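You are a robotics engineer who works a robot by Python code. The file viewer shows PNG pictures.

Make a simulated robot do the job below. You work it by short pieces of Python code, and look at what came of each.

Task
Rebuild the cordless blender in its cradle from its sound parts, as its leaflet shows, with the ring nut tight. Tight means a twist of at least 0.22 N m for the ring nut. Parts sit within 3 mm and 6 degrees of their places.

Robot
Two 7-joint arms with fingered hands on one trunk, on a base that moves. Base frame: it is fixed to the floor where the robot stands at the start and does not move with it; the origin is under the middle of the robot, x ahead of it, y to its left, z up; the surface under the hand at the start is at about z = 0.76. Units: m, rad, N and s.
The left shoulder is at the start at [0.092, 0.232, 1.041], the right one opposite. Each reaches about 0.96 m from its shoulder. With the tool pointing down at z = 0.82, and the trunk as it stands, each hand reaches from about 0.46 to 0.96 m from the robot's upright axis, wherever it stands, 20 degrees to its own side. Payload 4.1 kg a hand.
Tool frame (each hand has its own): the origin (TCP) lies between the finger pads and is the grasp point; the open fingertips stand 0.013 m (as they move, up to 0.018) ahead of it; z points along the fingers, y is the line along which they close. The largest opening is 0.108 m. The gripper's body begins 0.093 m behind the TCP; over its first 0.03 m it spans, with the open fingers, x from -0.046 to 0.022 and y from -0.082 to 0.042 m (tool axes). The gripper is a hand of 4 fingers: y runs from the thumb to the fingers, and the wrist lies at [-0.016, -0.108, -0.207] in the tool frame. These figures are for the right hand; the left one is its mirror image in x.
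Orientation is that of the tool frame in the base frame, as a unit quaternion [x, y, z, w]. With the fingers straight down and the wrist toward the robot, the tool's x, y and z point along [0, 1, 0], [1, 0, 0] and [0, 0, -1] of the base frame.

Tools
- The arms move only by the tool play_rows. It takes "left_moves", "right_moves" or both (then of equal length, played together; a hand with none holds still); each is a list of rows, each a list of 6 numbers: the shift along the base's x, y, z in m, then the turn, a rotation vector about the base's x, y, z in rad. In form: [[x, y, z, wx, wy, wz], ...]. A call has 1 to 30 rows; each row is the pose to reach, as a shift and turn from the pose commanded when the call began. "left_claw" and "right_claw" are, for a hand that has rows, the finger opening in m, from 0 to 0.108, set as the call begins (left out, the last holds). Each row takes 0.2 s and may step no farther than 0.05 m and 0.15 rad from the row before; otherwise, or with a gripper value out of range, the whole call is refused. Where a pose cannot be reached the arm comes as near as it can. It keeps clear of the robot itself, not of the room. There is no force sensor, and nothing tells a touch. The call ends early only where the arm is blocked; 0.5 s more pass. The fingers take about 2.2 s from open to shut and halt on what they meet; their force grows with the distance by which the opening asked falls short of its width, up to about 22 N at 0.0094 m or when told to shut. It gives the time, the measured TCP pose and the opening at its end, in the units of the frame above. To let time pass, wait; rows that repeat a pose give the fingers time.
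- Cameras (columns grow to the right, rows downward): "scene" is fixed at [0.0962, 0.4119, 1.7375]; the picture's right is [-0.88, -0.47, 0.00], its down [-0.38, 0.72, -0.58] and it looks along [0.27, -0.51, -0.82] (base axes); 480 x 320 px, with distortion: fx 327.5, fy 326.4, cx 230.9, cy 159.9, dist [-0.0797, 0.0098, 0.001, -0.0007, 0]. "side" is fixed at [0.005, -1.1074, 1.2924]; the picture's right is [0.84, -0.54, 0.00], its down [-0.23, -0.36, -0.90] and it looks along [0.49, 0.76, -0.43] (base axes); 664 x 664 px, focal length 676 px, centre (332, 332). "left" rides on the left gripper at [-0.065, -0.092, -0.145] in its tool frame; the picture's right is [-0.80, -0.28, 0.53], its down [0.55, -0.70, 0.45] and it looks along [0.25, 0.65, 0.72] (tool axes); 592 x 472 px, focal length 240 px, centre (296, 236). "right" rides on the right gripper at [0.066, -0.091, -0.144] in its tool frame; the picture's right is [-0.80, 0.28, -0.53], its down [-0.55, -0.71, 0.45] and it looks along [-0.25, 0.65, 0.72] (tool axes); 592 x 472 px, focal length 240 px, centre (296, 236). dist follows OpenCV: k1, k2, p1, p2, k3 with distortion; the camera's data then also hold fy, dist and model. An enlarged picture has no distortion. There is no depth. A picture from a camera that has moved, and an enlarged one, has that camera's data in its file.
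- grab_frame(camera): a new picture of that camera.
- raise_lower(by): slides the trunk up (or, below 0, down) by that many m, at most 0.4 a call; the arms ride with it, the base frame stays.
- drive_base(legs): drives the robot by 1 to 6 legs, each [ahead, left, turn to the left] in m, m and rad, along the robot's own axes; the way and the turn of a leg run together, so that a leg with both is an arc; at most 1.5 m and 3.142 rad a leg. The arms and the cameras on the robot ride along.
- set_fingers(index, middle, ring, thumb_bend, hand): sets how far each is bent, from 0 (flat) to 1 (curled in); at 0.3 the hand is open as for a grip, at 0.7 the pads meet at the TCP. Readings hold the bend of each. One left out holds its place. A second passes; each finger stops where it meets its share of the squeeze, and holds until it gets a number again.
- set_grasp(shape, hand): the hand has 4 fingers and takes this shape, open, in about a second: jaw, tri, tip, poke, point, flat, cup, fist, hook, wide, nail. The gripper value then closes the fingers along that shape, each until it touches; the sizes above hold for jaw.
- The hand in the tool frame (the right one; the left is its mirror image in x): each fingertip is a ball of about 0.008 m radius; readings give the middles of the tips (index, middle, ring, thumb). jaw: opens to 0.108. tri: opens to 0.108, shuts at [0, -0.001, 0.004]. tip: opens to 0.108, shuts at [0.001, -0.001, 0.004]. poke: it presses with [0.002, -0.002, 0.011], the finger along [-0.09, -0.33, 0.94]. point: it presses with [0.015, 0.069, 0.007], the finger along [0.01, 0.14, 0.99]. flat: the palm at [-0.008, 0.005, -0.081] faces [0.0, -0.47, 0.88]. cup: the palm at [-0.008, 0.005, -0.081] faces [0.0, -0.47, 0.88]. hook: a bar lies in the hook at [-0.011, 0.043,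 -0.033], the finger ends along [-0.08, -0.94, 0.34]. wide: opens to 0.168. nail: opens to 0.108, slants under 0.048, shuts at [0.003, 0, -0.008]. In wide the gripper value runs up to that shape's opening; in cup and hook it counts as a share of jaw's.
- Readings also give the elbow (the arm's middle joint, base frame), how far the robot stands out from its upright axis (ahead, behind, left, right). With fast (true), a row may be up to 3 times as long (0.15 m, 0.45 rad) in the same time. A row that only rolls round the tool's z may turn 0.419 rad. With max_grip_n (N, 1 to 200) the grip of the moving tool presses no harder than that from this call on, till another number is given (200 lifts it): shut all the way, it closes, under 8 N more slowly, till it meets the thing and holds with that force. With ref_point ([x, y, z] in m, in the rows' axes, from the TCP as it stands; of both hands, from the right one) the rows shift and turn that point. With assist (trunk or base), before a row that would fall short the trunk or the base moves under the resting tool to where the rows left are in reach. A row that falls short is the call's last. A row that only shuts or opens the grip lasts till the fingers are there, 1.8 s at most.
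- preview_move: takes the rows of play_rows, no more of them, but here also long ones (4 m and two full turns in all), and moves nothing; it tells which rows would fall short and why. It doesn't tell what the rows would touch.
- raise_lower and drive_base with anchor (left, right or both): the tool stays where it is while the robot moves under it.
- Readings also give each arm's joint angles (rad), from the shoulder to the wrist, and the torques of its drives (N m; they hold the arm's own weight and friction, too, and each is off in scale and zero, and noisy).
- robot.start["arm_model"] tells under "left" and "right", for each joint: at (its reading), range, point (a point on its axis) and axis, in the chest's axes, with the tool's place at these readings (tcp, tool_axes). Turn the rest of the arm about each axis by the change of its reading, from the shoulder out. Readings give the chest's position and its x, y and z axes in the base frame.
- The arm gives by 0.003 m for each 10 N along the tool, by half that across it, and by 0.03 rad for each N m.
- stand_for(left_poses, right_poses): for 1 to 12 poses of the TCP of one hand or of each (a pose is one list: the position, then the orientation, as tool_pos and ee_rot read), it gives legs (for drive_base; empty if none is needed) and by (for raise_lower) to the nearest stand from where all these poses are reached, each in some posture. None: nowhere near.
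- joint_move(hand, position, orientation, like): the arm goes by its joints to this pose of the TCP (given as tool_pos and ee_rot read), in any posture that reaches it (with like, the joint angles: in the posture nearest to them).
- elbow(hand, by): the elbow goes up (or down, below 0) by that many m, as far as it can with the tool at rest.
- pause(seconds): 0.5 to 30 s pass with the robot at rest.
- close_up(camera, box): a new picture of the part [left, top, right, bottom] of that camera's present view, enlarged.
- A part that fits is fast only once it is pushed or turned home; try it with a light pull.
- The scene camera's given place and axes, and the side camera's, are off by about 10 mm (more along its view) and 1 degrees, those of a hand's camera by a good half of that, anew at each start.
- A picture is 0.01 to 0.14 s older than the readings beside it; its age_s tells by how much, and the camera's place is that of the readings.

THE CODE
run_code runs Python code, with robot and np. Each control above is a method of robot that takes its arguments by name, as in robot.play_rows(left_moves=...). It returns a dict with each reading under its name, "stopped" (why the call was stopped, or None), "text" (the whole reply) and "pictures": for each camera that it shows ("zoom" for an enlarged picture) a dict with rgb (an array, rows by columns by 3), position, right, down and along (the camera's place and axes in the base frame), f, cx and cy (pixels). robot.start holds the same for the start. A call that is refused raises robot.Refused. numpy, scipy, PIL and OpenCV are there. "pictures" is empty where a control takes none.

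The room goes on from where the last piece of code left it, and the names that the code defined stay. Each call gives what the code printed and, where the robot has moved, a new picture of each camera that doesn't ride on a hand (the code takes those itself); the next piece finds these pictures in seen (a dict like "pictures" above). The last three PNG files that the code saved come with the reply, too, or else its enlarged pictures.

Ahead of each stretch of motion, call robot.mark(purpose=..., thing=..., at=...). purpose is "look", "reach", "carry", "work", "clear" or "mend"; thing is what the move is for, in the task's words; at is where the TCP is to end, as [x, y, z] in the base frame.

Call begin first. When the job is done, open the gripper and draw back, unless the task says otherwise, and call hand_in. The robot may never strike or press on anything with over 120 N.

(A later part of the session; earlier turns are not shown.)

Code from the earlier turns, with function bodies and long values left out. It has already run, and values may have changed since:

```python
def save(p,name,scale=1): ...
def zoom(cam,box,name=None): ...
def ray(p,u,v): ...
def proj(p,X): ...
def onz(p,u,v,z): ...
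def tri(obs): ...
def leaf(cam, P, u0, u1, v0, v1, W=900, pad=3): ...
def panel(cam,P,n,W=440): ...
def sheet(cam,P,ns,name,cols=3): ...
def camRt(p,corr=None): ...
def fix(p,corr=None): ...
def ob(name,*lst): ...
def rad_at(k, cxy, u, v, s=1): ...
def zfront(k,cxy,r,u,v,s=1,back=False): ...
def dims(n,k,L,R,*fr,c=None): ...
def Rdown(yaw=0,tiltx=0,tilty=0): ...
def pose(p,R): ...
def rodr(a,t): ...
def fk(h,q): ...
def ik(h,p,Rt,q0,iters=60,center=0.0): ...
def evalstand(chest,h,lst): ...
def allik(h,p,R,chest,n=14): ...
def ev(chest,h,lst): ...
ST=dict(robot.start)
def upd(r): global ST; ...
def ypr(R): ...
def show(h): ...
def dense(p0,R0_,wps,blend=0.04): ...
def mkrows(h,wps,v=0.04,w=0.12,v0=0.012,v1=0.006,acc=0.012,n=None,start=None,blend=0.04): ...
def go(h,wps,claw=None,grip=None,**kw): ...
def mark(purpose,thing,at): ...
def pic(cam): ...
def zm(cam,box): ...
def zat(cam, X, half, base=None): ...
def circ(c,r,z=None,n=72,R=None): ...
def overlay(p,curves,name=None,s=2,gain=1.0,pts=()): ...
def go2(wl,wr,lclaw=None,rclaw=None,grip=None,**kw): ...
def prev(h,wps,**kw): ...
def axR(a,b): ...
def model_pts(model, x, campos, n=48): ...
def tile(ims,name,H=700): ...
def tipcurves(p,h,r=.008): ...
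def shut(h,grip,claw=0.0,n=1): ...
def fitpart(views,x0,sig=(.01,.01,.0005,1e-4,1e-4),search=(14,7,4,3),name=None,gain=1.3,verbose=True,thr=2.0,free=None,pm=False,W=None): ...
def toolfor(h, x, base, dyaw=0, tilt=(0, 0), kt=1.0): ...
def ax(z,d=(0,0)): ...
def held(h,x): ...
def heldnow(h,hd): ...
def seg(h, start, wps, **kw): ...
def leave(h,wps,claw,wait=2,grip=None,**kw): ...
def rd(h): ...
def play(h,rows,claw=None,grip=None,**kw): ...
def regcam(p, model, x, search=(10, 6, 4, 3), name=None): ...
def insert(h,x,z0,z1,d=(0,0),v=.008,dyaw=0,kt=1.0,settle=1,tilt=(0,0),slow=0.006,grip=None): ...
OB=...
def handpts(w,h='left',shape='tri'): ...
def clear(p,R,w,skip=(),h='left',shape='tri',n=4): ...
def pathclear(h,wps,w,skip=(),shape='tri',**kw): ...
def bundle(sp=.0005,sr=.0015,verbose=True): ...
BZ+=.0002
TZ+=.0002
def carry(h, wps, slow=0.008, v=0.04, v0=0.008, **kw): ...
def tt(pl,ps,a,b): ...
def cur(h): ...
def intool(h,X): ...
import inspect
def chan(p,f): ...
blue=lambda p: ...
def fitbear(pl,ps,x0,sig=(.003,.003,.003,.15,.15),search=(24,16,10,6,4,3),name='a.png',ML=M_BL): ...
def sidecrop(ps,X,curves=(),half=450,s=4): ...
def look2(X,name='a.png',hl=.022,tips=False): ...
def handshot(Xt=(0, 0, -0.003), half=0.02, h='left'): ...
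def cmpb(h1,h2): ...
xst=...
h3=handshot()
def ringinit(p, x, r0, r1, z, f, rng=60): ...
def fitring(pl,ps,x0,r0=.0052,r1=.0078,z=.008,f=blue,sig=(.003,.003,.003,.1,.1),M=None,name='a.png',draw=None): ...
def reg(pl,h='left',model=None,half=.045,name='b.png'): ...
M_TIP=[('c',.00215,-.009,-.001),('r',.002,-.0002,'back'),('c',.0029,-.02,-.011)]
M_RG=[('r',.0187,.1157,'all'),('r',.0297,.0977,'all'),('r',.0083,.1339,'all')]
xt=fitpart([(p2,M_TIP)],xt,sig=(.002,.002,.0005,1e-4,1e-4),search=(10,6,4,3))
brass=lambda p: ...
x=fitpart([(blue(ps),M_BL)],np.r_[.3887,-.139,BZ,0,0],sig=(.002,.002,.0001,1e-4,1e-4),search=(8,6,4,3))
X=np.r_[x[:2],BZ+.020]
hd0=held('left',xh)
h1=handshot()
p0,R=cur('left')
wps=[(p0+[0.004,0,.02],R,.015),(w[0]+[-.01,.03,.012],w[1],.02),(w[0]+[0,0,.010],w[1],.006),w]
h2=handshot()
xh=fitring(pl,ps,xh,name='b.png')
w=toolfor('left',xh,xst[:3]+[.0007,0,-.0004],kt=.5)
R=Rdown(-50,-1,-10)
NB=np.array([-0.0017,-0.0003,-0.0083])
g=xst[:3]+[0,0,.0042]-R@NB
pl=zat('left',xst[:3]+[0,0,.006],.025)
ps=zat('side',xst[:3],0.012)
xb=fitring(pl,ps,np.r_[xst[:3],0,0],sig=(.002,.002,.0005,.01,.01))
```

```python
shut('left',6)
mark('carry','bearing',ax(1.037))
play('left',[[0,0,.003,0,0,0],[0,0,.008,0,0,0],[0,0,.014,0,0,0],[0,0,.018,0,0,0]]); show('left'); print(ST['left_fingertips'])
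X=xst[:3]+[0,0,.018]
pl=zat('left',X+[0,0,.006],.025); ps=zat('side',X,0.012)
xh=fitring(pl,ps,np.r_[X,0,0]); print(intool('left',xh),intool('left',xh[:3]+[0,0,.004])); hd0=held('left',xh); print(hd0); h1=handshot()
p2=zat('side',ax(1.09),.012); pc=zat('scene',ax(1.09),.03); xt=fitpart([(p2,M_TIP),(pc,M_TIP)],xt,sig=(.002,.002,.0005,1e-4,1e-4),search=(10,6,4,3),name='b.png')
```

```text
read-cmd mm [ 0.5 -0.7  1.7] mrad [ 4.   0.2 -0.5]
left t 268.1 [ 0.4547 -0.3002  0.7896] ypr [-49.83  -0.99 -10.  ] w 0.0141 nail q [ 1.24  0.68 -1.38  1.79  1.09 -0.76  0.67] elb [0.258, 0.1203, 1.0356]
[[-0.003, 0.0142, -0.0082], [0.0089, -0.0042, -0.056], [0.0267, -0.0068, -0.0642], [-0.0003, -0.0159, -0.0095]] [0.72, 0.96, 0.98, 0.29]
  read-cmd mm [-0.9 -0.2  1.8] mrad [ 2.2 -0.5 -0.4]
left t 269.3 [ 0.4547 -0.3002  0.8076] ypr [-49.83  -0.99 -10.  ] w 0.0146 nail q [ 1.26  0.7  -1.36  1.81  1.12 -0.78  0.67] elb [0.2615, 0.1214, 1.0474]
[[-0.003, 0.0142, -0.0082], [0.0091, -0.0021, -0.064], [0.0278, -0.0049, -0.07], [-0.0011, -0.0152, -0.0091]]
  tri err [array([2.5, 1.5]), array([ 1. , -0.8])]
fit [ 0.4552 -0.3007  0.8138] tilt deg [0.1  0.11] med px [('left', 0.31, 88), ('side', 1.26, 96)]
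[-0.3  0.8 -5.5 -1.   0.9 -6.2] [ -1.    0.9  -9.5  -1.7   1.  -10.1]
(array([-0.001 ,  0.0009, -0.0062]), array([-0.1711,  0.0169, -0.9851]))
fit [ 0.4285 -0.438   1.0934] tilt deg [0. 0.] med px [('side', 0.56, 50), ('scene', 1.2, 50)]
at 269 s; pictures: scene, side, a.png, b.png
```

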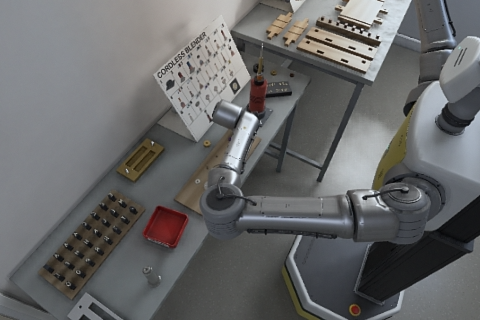

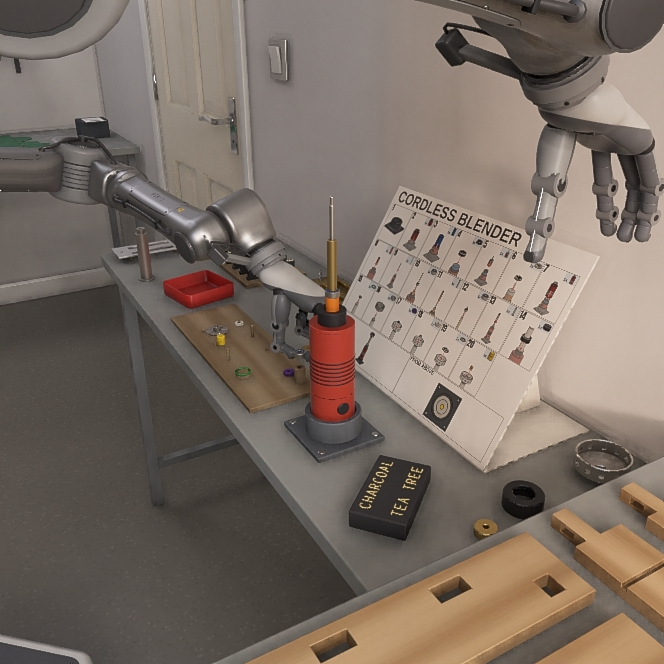

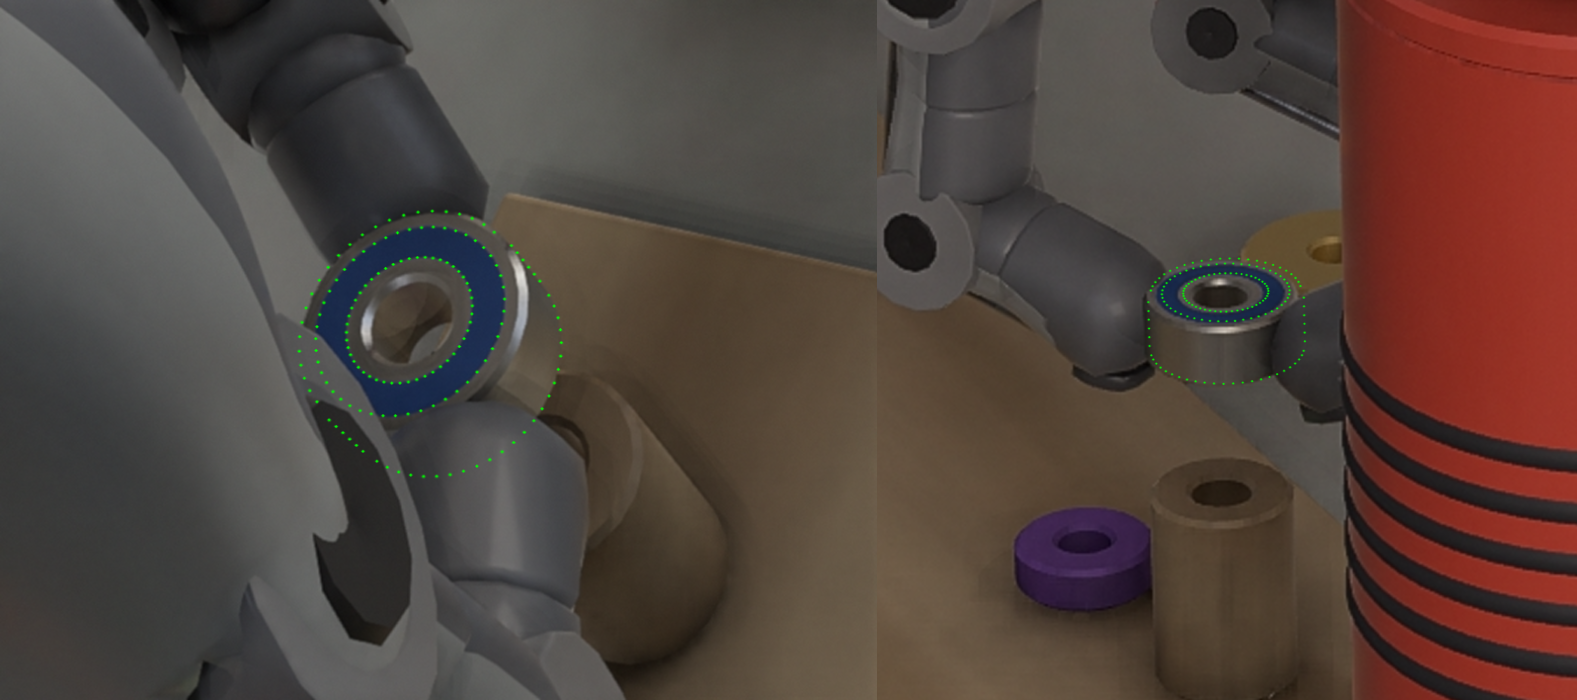

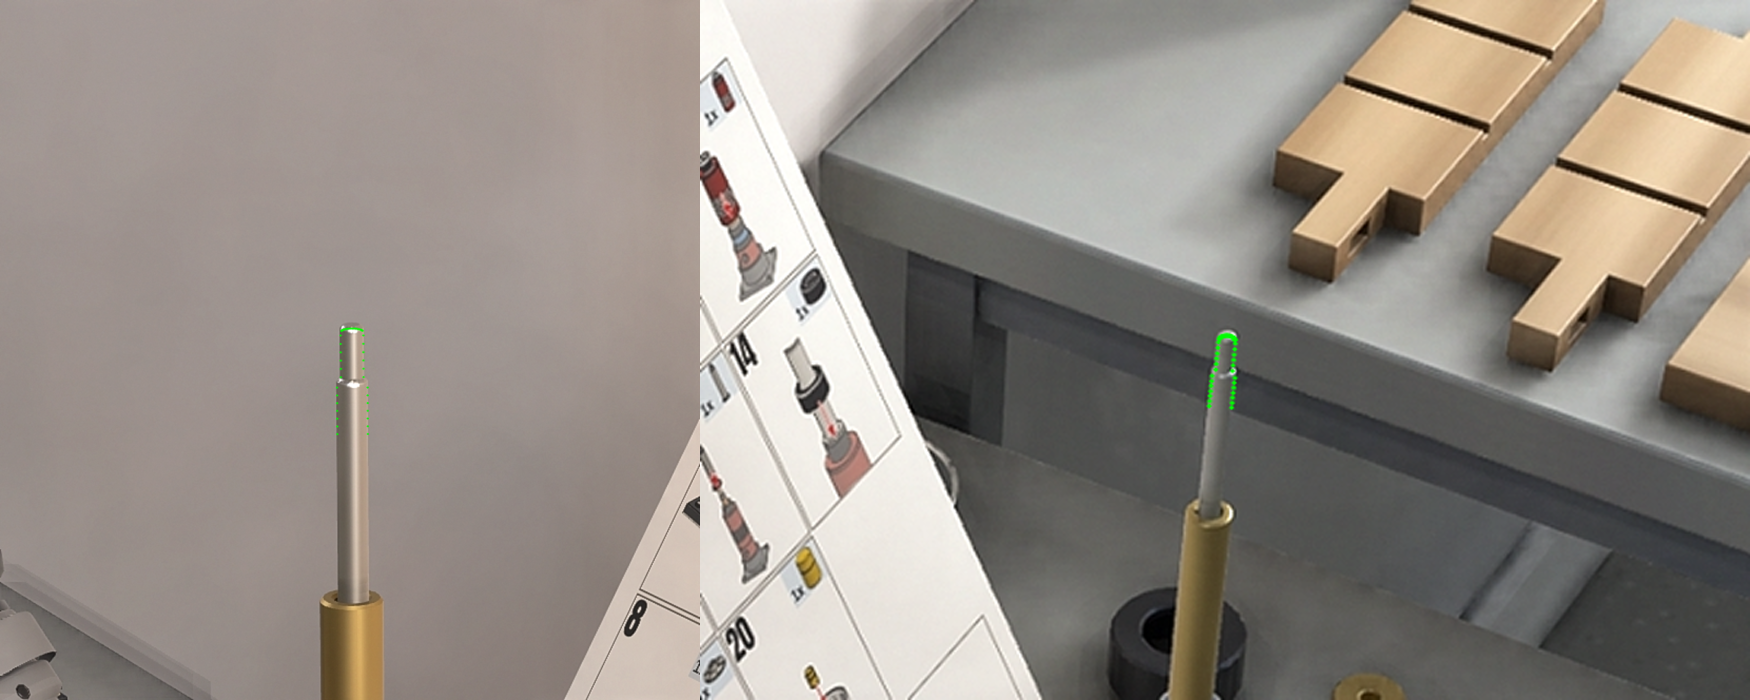

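```python
xt=np.r_[.4286,-.4377,1.0938,0,0]
p0,R=cur('left')
w=toolfor('left',xh,np.r_[xt[:2],1.102])
wps=[(np.r_[p0[0]-.01,-.33,w[0][2]+.014],w[1],.08),(w[0]+[0,0,.014],w[1],.008),w]
carry('left',wps,slow=.005,v=.04)
h2=handshot(); cmpb(h1,h2)
xh=heldnow('left',hd0)
pl=zat('left',xh[:3]+[0,0,.004],0.025); ps=zat('side',xh[:3],0.012); pn=reg(pl,model=M_RG[:2],name='b.png')
xh=fitring(pl,ps,xh); print(xh[:3]-xt[:3])
```

```text
read-cmd mm [ 0.3 -1.6  0.8] mrad [ 2.1  1.9 -0.5]
left t 273.0 [ 0.4281 -0.4371  1.0958] ypr [-49.83  -0.97  -9.86] w 0.0146 nail q [ 1.79  0.52 -1.18  1.63  1.55 -1.07  0.75] elb [0.2794, -0.0007, 1.2291]
[[ 264.5  184.5 6373.   322.   124. ]
 [ 263.5  183.6 6478.   321.   124. ]]
  cam shift mm [-0.23  0.08  1.08]
  tri err [array([0.5, 0.4]), array([ 0.3, -0.2])]
fit [ 0.4291 -0.4391  1.1009] tilt deg [-0.25  0.25] med px [('left', 0.39, 88), ('side', 0.38, 96)]
[ 0.0005 -0.0014  0.0071]
at 273 s; pictures: scene, side, b.png, a.png
```

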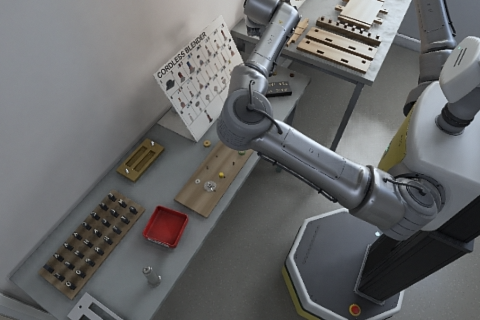

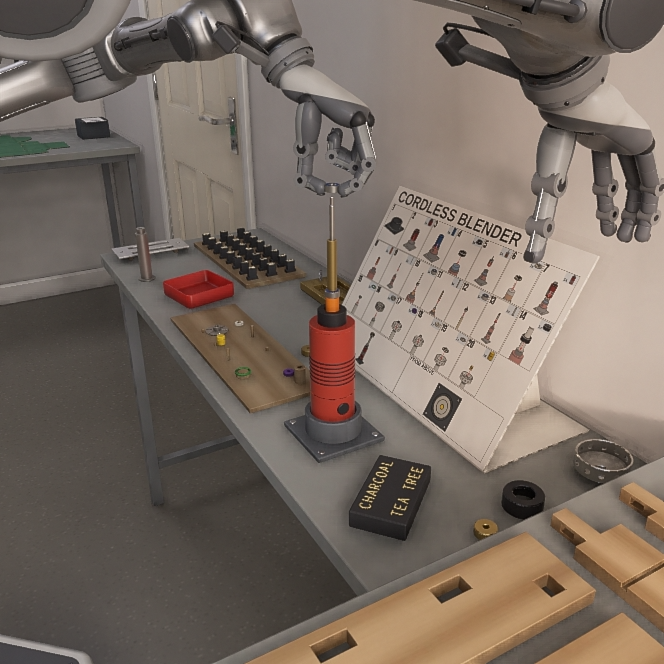

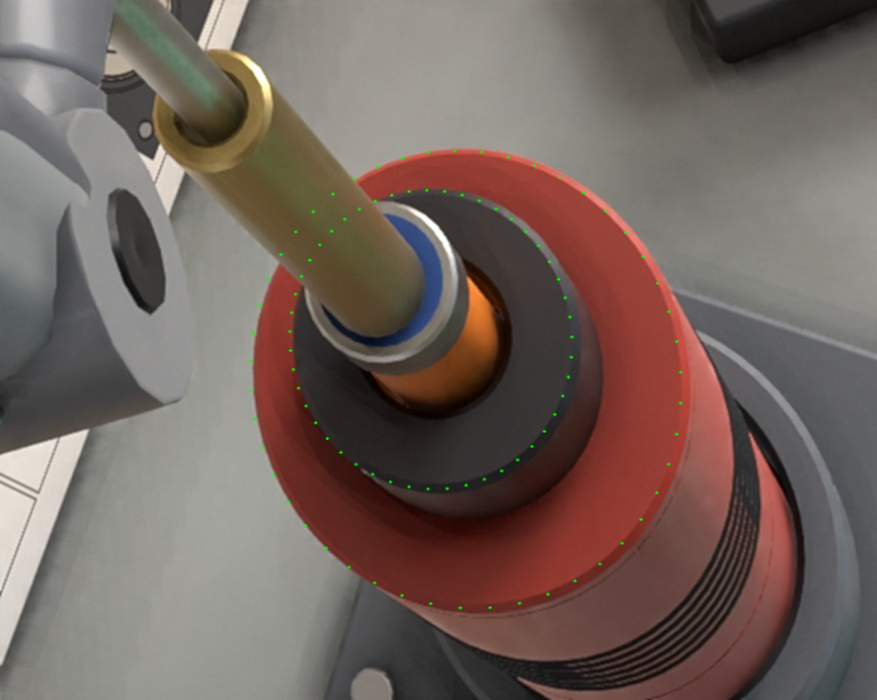

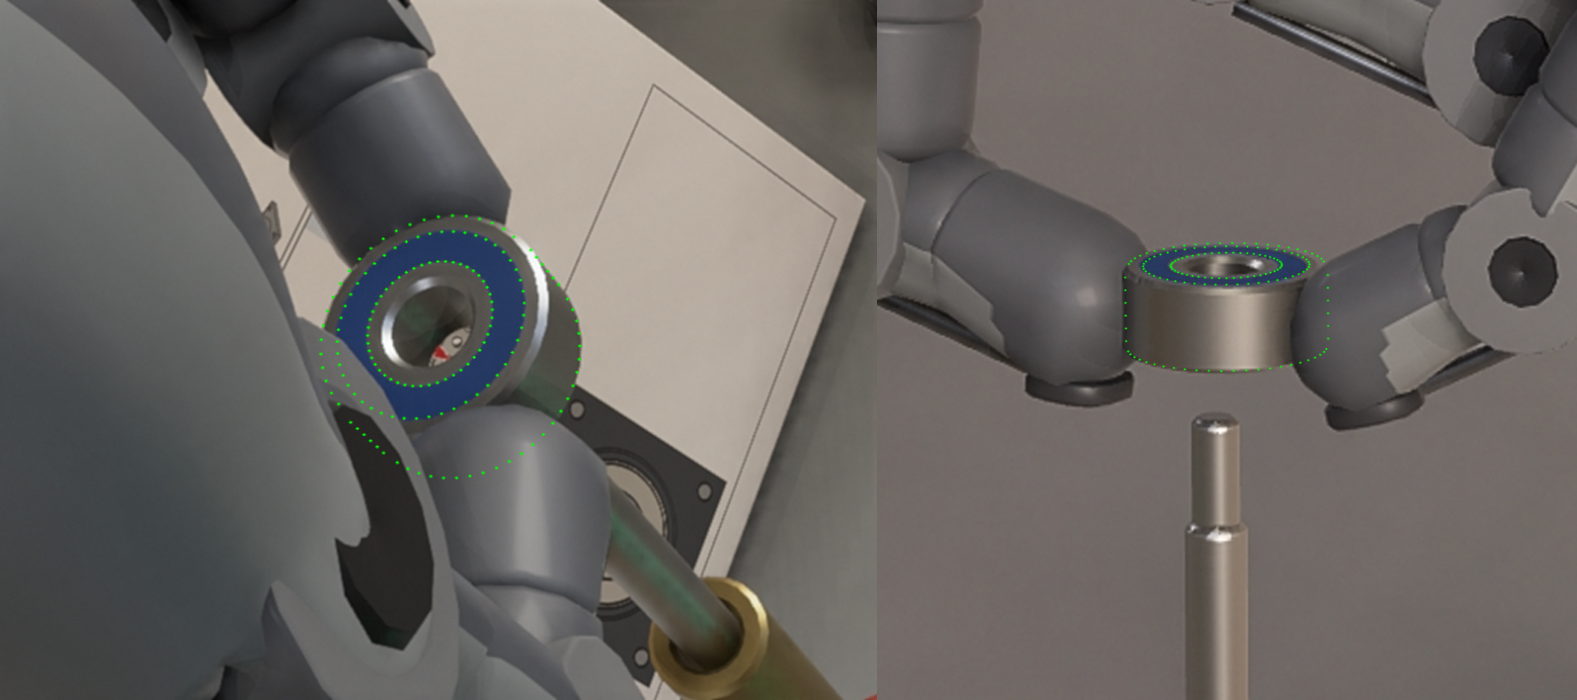

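```python
hd0=held('left',xh)
play('left',[[0,.0005,z,0,0,0] for z in (-.002,-.004,-.0053)])
xh=heldnow('left',hd0)
pl=zat('left',xh[:3]+[0,0,.004],0.025); ps=zat('side',xh[:3],0.012); pn=reg(pl,model=M_RG[:2],name=None)
xh=fitring(pl,ps,xh); print(xh[:3]-xt[:3])
```

```text
read-cmd mm [-0.4 -0.4  0.5] mrad [ 2.1  1.9 -0.5]
  cam shift mm [-0.54 -0.49 -1.54]
  tri err [array([-2.6, -2.3]), array([-1.5,  1.2])]
fit [ 0.4274 -0.4371  1.0964] tilt deg [ 1.4  -0.67] med px [('left', 0.29, 88), ('side', 0.84, 96)]
[-0.0012  0.0006  0.0026]
at 274 s; pictures: scene, side, a.png
```

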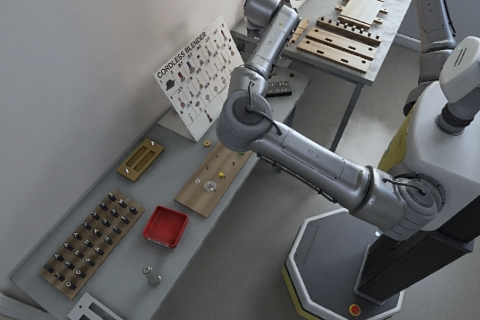

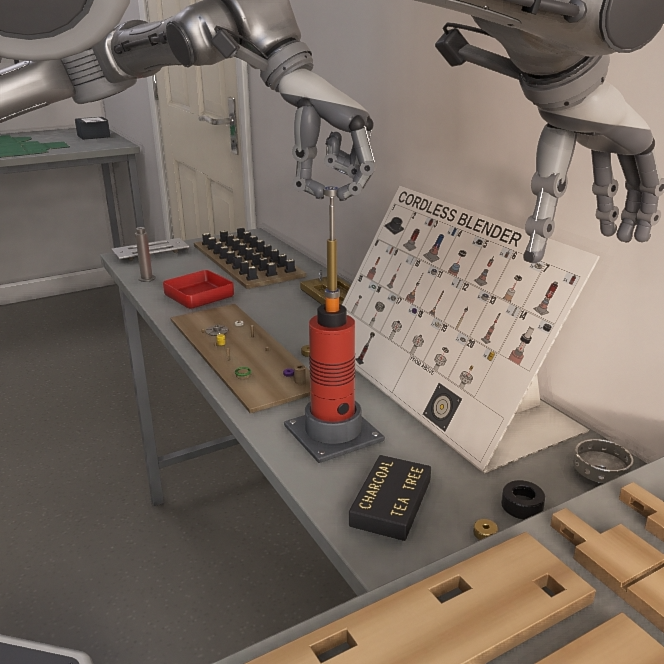

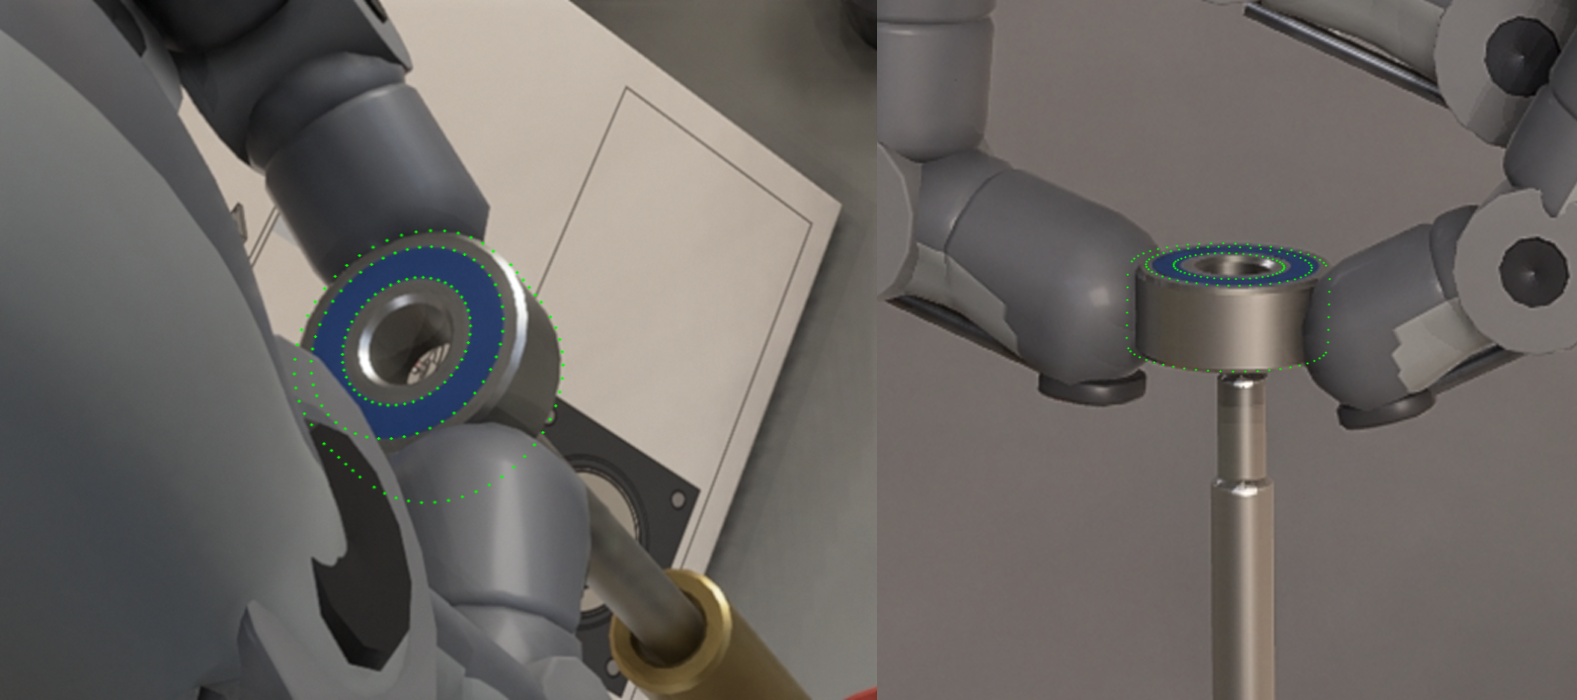

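```python
d=[.0006,-.0003]
play('left',[[d[0],d[1],z,0,0,0] for z in (-.0005,-.0015,-.003,-.005,-.007,-.009,-.0105)]); show('left')
xh=heldnow('left',hd0)
pl=zat('left',xh[:3]+[0,0,.006],0.025); ps=zat('side',xh[:3],0.012); pn=reg(pl,model=M_RG[:2],name=None)
xh=fitring(pl,ps,xh); print(xh[:3]-xt[:3])
```

```text
read-cmd mm [-0.6  0.   0.6] mrad [-0.5  3.1 -0.4]
left t 275.8 [ 0.4287 -0.4369  1.08  ] ypr [-49.83  -0.97  -9.86] w 0.0146 nail q [ 1.77  0.52 -1.19  1.65  1.52 -1.06  0.76] elb [0.2821, 0.0036, 1.2217]
  cam shift mm [ 0.42 -1.34 -1.02]
  tri err [array([-1.3, -1.1]), array([-0.8,  0.6])]
fit [ 0.4289 -0.438   1.0855] tilt deg [ 1.37 -0.66] med px [('left', 0.28, 88), ('side', 0.54, 96)]
[ 0.0003 -0.0003 -0.0083]
at 276 s; pictures: scene, side, a.png
```

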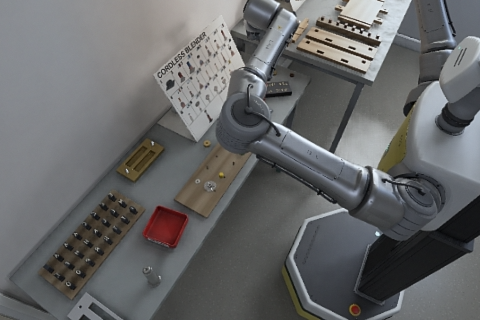

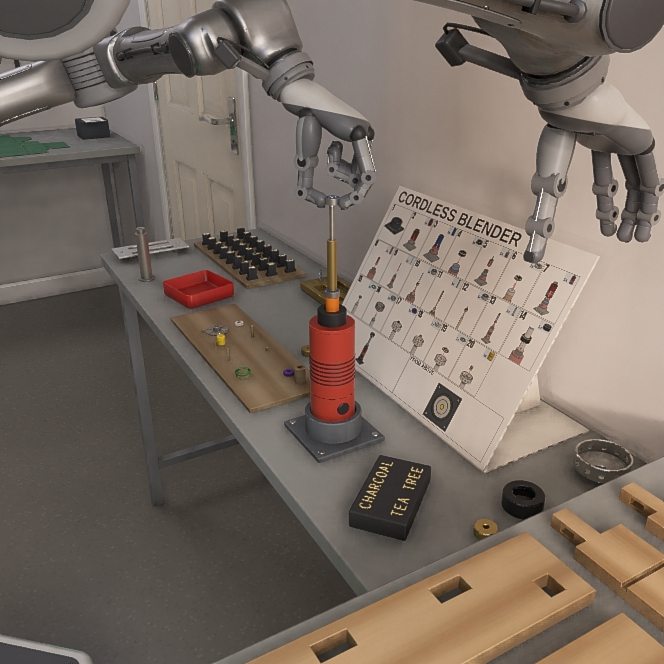

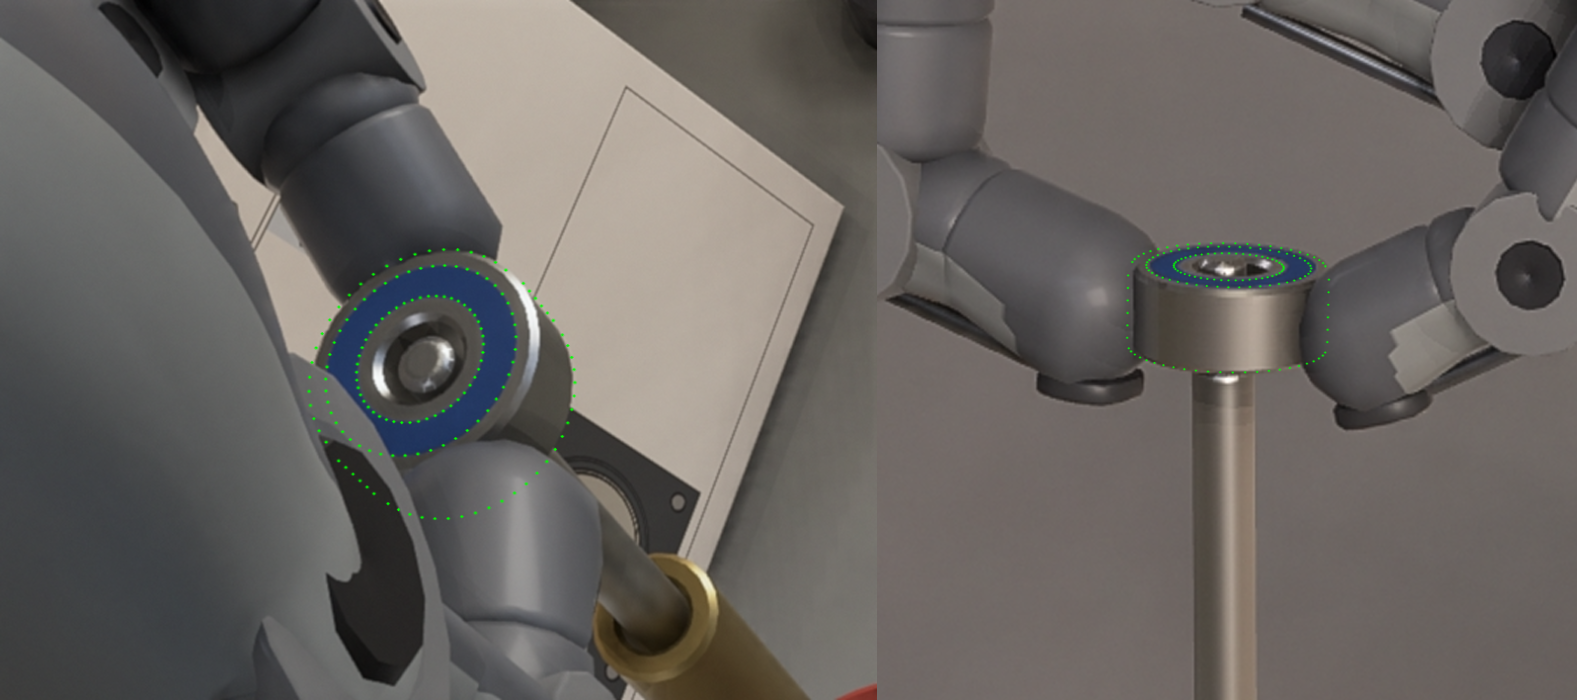

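```python
hd0=held('left',xh); c=np.array([.4284,-.4377])
w1=toolfor('left',xh,np.r_[c,1.077],kt=0); w2=toolfor('left',xh,np.r_[c,1.046],kt=0); w3=toolfor('left',xh,np.r_[c,1.0398],kt=0)
rows=mkrows('left',[w1],v=.002,v0=.002,v1=.002)+seg('left',w1,[w2],v=.007,v0=.003,v1=.002,acc=.003)+seg('left',w2,[w3],v=.002,v0=.002,v1=.002)
play('left',rows); show('left'); print(ST['left_joint torques'])
xh=heldnow('left',hd0)
pl=zat('left',xh[:3]+[0,0,.006],0.03); ps=zat('side',xh[:3],0.012); pn=reg(pl,model=M_RG[:2],name=None)
xb=fitring(pl,ps,xh)
# tube
pt1=zat('side',[.403,.293,.82],.07); pt2=zat('scene',[.403,.293,.82],.07); tile([pt1['rgb'],pt2['rgb']],'b.png')
```

```text
read-cmd mm [-0.  -0.1  1.9] mrad [ 0.2  1.2 -0.4]
left t 279.3 [ 0.4282 -0.4367  1.0342] ypr [-49.83  -0.97  -9.86] w 0.0146 nail q [ 1.71  0.52 -1.24  1.7   1.44 -1.    0.81] elb [0.2848, 0.0093, 1.1959]
[30.73, 11.0, 6.02, -0.07, -1.36, 1.01, -0.44]
  cam shift mm [-1.15  1.58 -0.13]
  tri err [array([1.5, 1.2]), array([ 0.9, -0.7])]
fit [ 0.4292 -0.4381  1.0412] tilt deg [ 0.06 -0.19] med px [('left', 0.31, 73), ('side', 1.28, 84)]
at 279 s; pictures: scene, side, a.png, b.png
```

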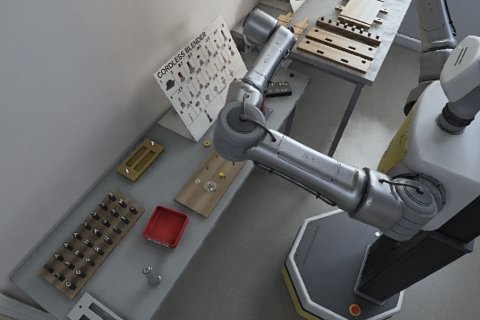

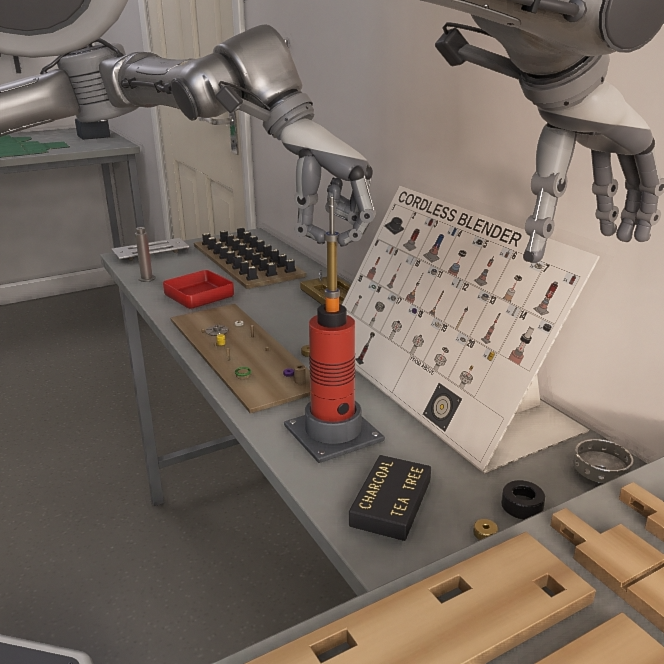

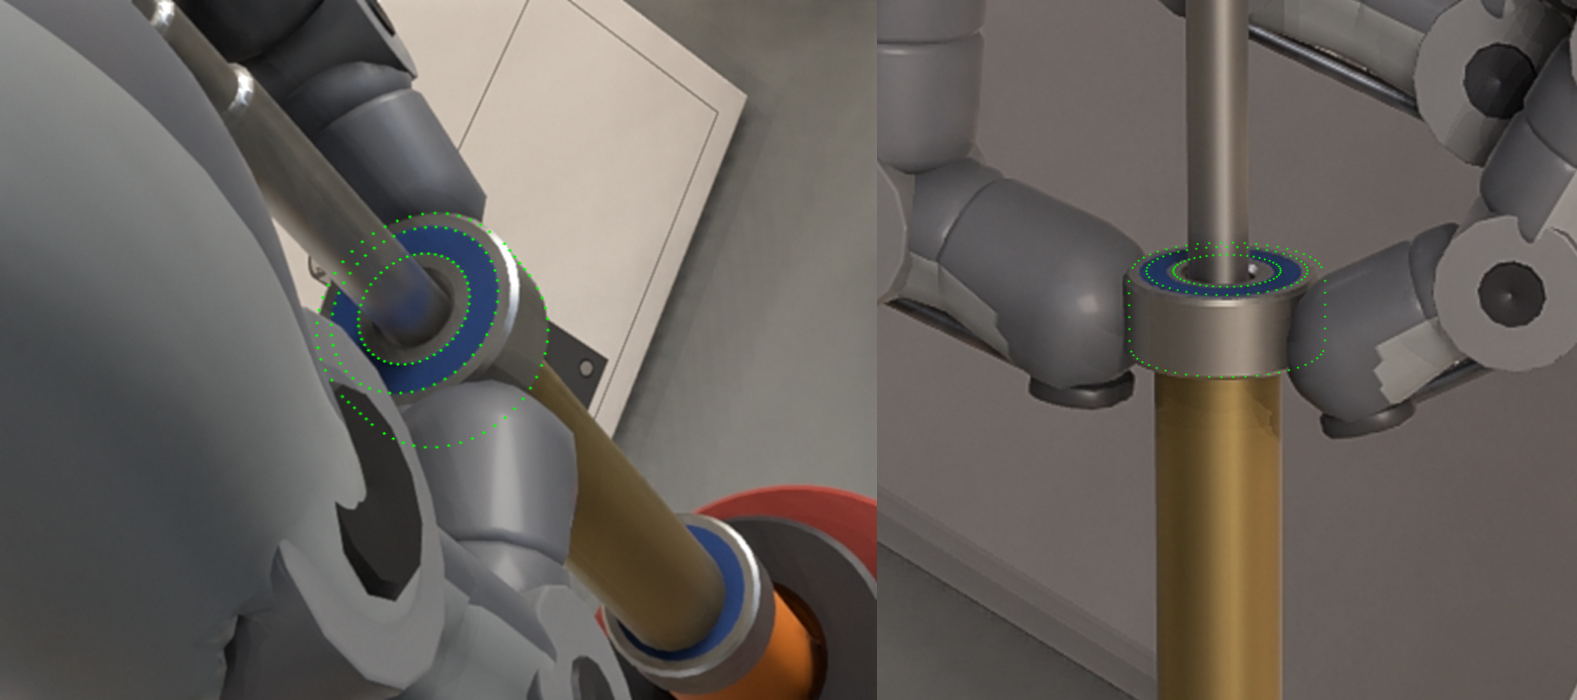

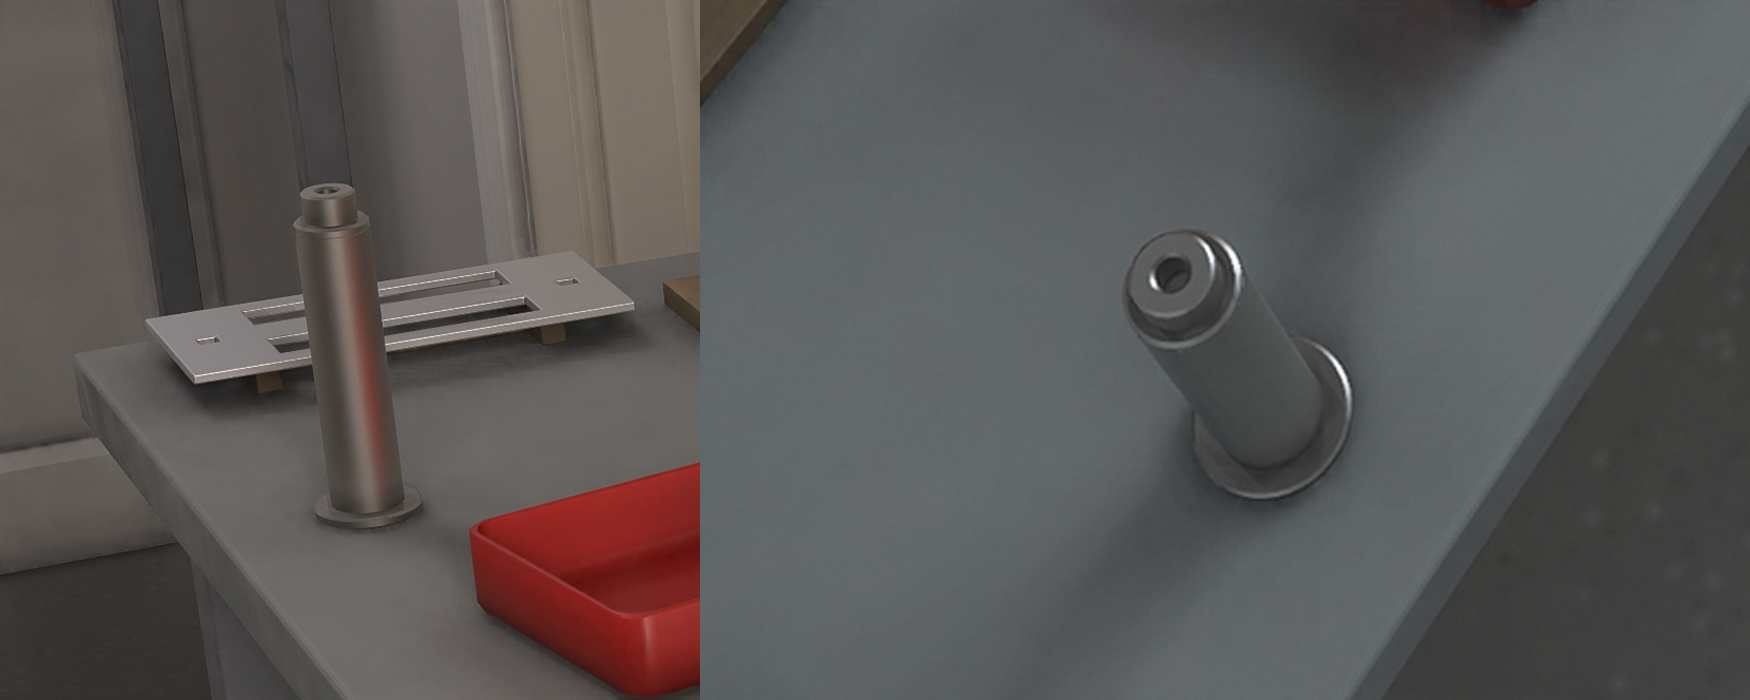

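```python
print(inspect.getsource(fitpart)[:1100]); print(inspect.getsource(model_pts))
M_TU=[('c',.0125,.008,.10),('r',.018,.003,(-120,120)),('r',.018,.0002,'front'),('r',.0124,.104,(-120,120)),('c',.00885,.105,.114),('r',.0086,.115,'all'),('r',.0035,.115,'all')]
xtu=fitpart([(pt1,M_TU),(pt2,M_TU)],np.r_[.403,.2935,TZ,0,0],sig=(.003,.003,.001,1e-4,1e-4),search=(12,8,6,4,3),name='b.png')
chest=np.array(ST['chest_position']) if 'chest_position' in ST else None; print([k for k in ST if 'chest' in k or 'trunk' in k])
```

```text
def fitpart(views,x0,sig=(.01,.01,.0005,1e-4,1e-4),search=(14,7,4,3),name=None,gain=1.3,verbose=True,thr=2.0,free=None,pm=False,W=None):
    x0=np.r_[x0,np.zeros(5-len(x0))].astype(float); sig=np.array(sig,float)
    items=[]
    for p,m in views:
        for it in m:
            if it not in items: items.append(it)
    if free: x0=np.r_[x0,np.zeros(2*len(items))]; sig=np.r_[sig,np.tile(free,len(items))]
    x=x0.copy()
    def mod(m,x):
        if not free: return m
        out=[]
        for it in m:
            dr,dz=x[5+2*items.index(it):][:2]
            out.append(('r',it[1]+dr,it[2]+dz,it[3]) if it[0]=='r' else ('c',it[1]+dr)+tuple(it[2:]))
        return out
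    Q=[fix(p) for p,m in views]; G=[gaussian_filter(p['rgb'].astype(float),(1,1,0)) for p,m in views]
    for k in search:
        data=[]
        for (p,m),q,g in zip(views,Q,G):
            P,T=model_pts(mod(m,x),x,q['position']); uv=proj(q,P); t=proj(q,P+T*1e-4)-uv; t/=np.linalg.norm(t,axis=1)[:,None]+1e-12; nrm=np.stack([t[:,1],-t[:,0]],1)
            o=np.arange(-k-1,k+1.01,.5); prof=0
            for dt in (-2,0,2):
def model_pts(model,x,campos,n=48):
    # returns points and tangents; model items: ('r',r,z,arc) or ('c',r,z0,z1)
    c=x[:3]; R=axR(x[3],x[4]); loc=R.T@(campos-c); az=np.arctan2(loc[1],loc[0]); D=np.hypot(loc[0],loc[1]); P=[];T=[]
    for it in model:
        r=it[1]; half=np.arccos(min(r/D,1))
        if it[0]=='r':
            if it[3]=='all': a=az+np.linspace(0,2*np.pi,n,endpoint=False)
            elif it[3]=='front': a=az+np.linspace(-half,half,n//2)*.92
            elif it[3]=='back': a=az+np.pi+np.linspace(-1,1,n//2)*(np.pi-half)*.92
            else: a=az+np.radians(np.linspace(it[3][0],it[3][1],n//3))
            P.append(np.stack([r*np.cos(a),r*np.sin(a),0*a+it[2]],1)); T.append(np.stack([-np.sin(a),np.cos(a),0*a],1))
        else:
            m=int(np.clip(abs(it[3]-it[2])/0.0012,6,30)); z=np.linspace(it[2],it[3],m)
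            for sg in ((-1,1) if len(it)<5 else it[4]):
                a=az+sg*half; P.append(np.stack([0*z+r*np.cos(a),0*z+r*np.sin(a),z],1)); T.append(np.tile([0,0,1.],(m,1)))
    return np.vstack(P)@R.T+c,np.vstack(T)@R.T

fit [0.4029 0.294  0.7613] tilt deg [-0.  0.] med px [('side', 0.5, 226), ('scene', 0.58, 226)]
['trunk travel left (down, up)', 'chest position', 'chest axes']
at 279 s; pictures: b.png
```

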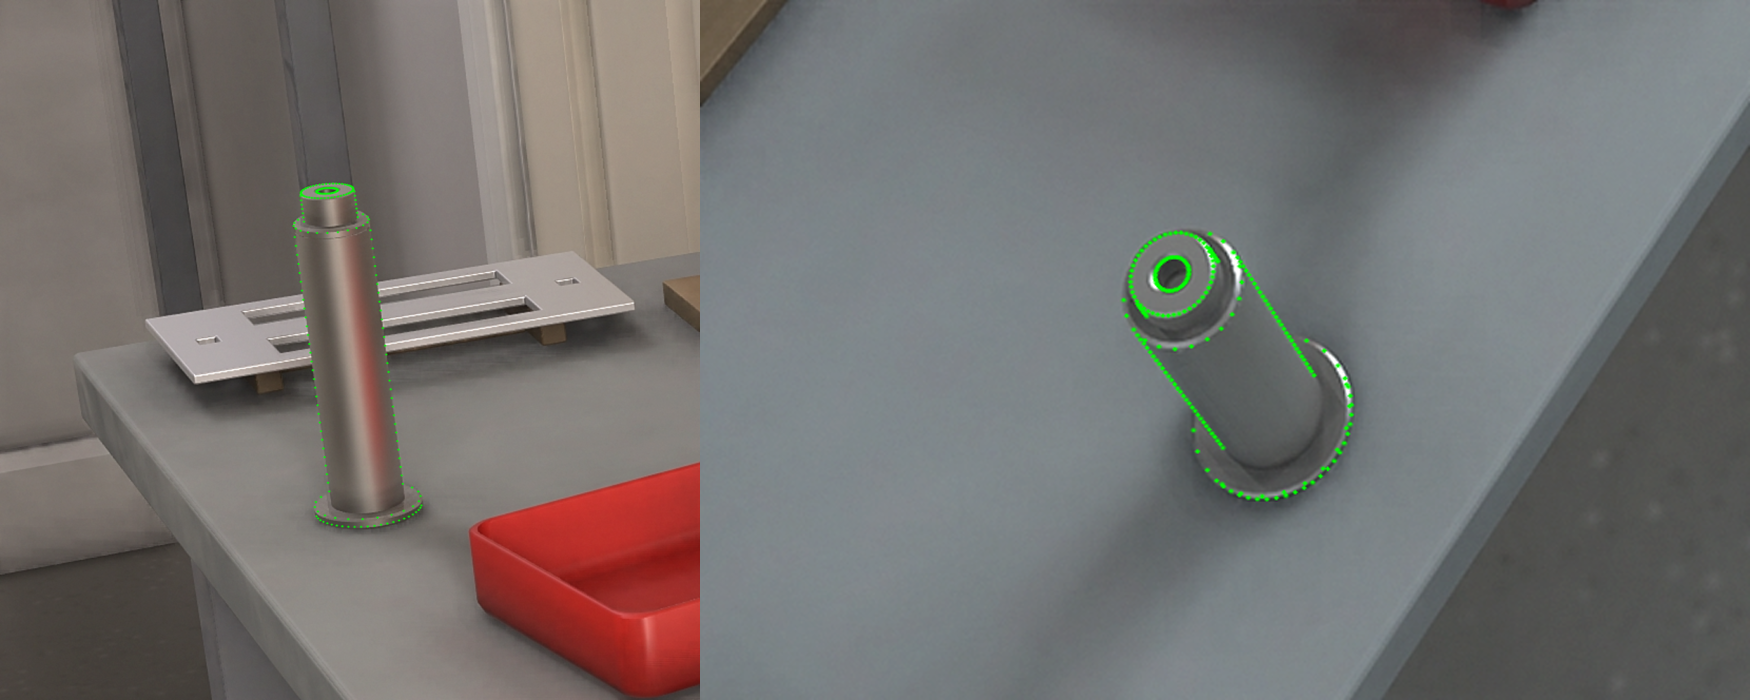

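```python
p0,R0=cur('left'); ux=R0[:,0]*[1,1,0]; ux/=np.linalg.norm(ux)
R=Rdown(-45,0,0); g=np.r_[xtu[:2],TZ+.088]
prev('left',[(p0+ux*.04+[0,.09,0],R0,.05),(g+[0,0,.12],R,.06),(g,R)],v=.05)
chest=np.array(ST['chest position']); print(chest)
for yaw in (-60,-50,-40,-30,-20):
    print(yaw,ev(chest,'left',[(g,Rdown(yaw)),(g+[0,0,.06],Rdown(yaw)),(ax(1.205),Rdown(yaw)),(ax(1.12),Rdown(yaw)),(ax(1.037),Rdown(yaw))]))
import re
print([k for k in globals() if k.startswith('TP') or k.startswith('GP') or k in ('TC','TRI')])
```

```text
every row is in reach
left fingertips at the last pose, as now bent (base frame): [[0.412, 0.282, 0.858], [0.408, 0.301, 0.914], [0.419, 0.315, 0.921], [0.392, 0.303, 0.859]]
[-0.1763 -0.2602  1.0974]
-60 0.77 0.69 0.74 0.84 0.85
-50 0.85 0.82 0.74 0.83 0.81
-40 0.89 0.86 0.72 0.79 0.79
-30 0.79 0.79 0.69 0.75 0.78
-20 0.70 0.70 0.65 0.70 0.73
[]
at 279 s; pictures: scene, side
```

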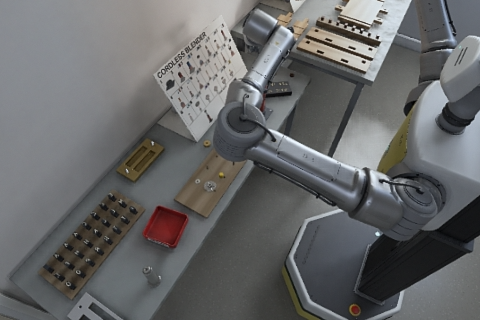

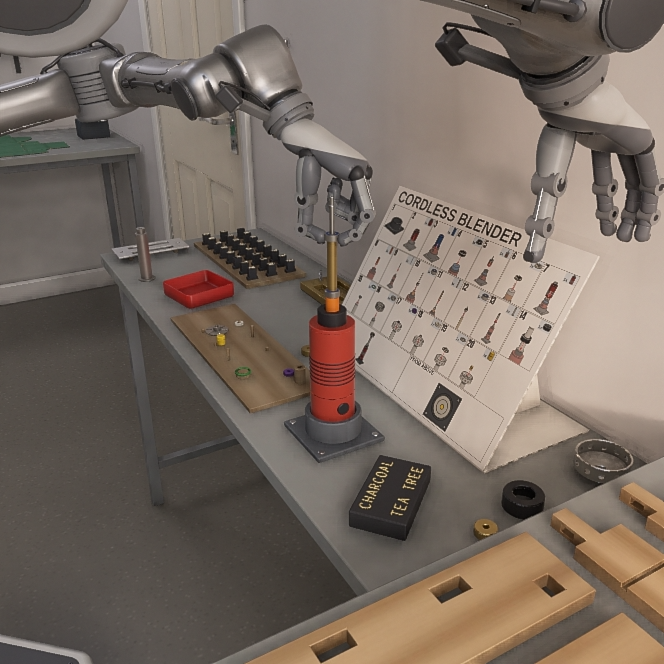

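```python
mark('clear','bearing',p0+ux*.035)
leave('left',[(p0+ux*.038+[0,.004,.0],R0)],claw=.031,wait=2,grip=22,v=.02,v0=.006,v1=.015)
R=Rdown(-50,0,0); mark('reach','tube',g)
go('left',[(p0+ux*.04+[0,.10,0],R0,.05),(g+[0,-.03,.12],R,.06),(g+[0,0,.055],R)],v=.045,v0=.02,v1=.004)
upd(robot.set_grasp(shape='tri',hand='left')); print(ST['left_fingertips'])
pl=zat('left',xtu[:3]+[0,0,.07],0.07); ps=zat('side',xtu[:3]+[0,0,.06],.07)
x=fitpart([(pl,M_TU),(ps,M_TU)],xtu,sig=(.003,.003,.001,1e-4,1e-4),search=(12,8,6,4,3),name='b.png'); print(intool('left',x[:3]+[0,0,.115]))
p2=zat('side',ax(1.02),.085); pc=zat('scene',ax(1.02),.085); tile([p2['rgb'],pc['rgb']],'a.png')
```

```text
read-cmd mm [-0.4 -1.1  0.4] mrad [-0.5  3.1 -0.4]
left t 281.5 [ 0.4573 -0.4083  1.0342] ypr [-49.83  -0.97  -9.86] w 0.0317 nail q [ 1.68  0.56 -1.22  1.65  1.49 -1.    0.7 ] elb [0.2855, 0.0228, 1.1942]
  read-cmd mm [ 0.3 -0.4  0.8] mrad [-4.3  5.5 -1.4]
left t 286.4 [0.4029 0.294  0.9049] ypr [-50.01   0.01  -0.  ] w 0.0317 nail q [ 1.02  1.65 -1.08  1.53  2.26 -1.03 -0.91] elb [0.0062, 0.3435, 1.1713]
[[-0.0095, 0.0561, 0.0051], [0.0092, 0.0541, 0.0036], [0.0268, -0.0077, -0.0604], [0.0073, -0.0603, 0.0025]]
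fit [0.4031 0.2927 0.762 ] tilt deg [-0. -0.] med px [('left', 0.7, 223), ('side', 1.28, 225)]
[-0.8  0.4 27.5 -0.6  1.1 27.9]
at 287 s; pictures: scene, side, b.png, a.png
```

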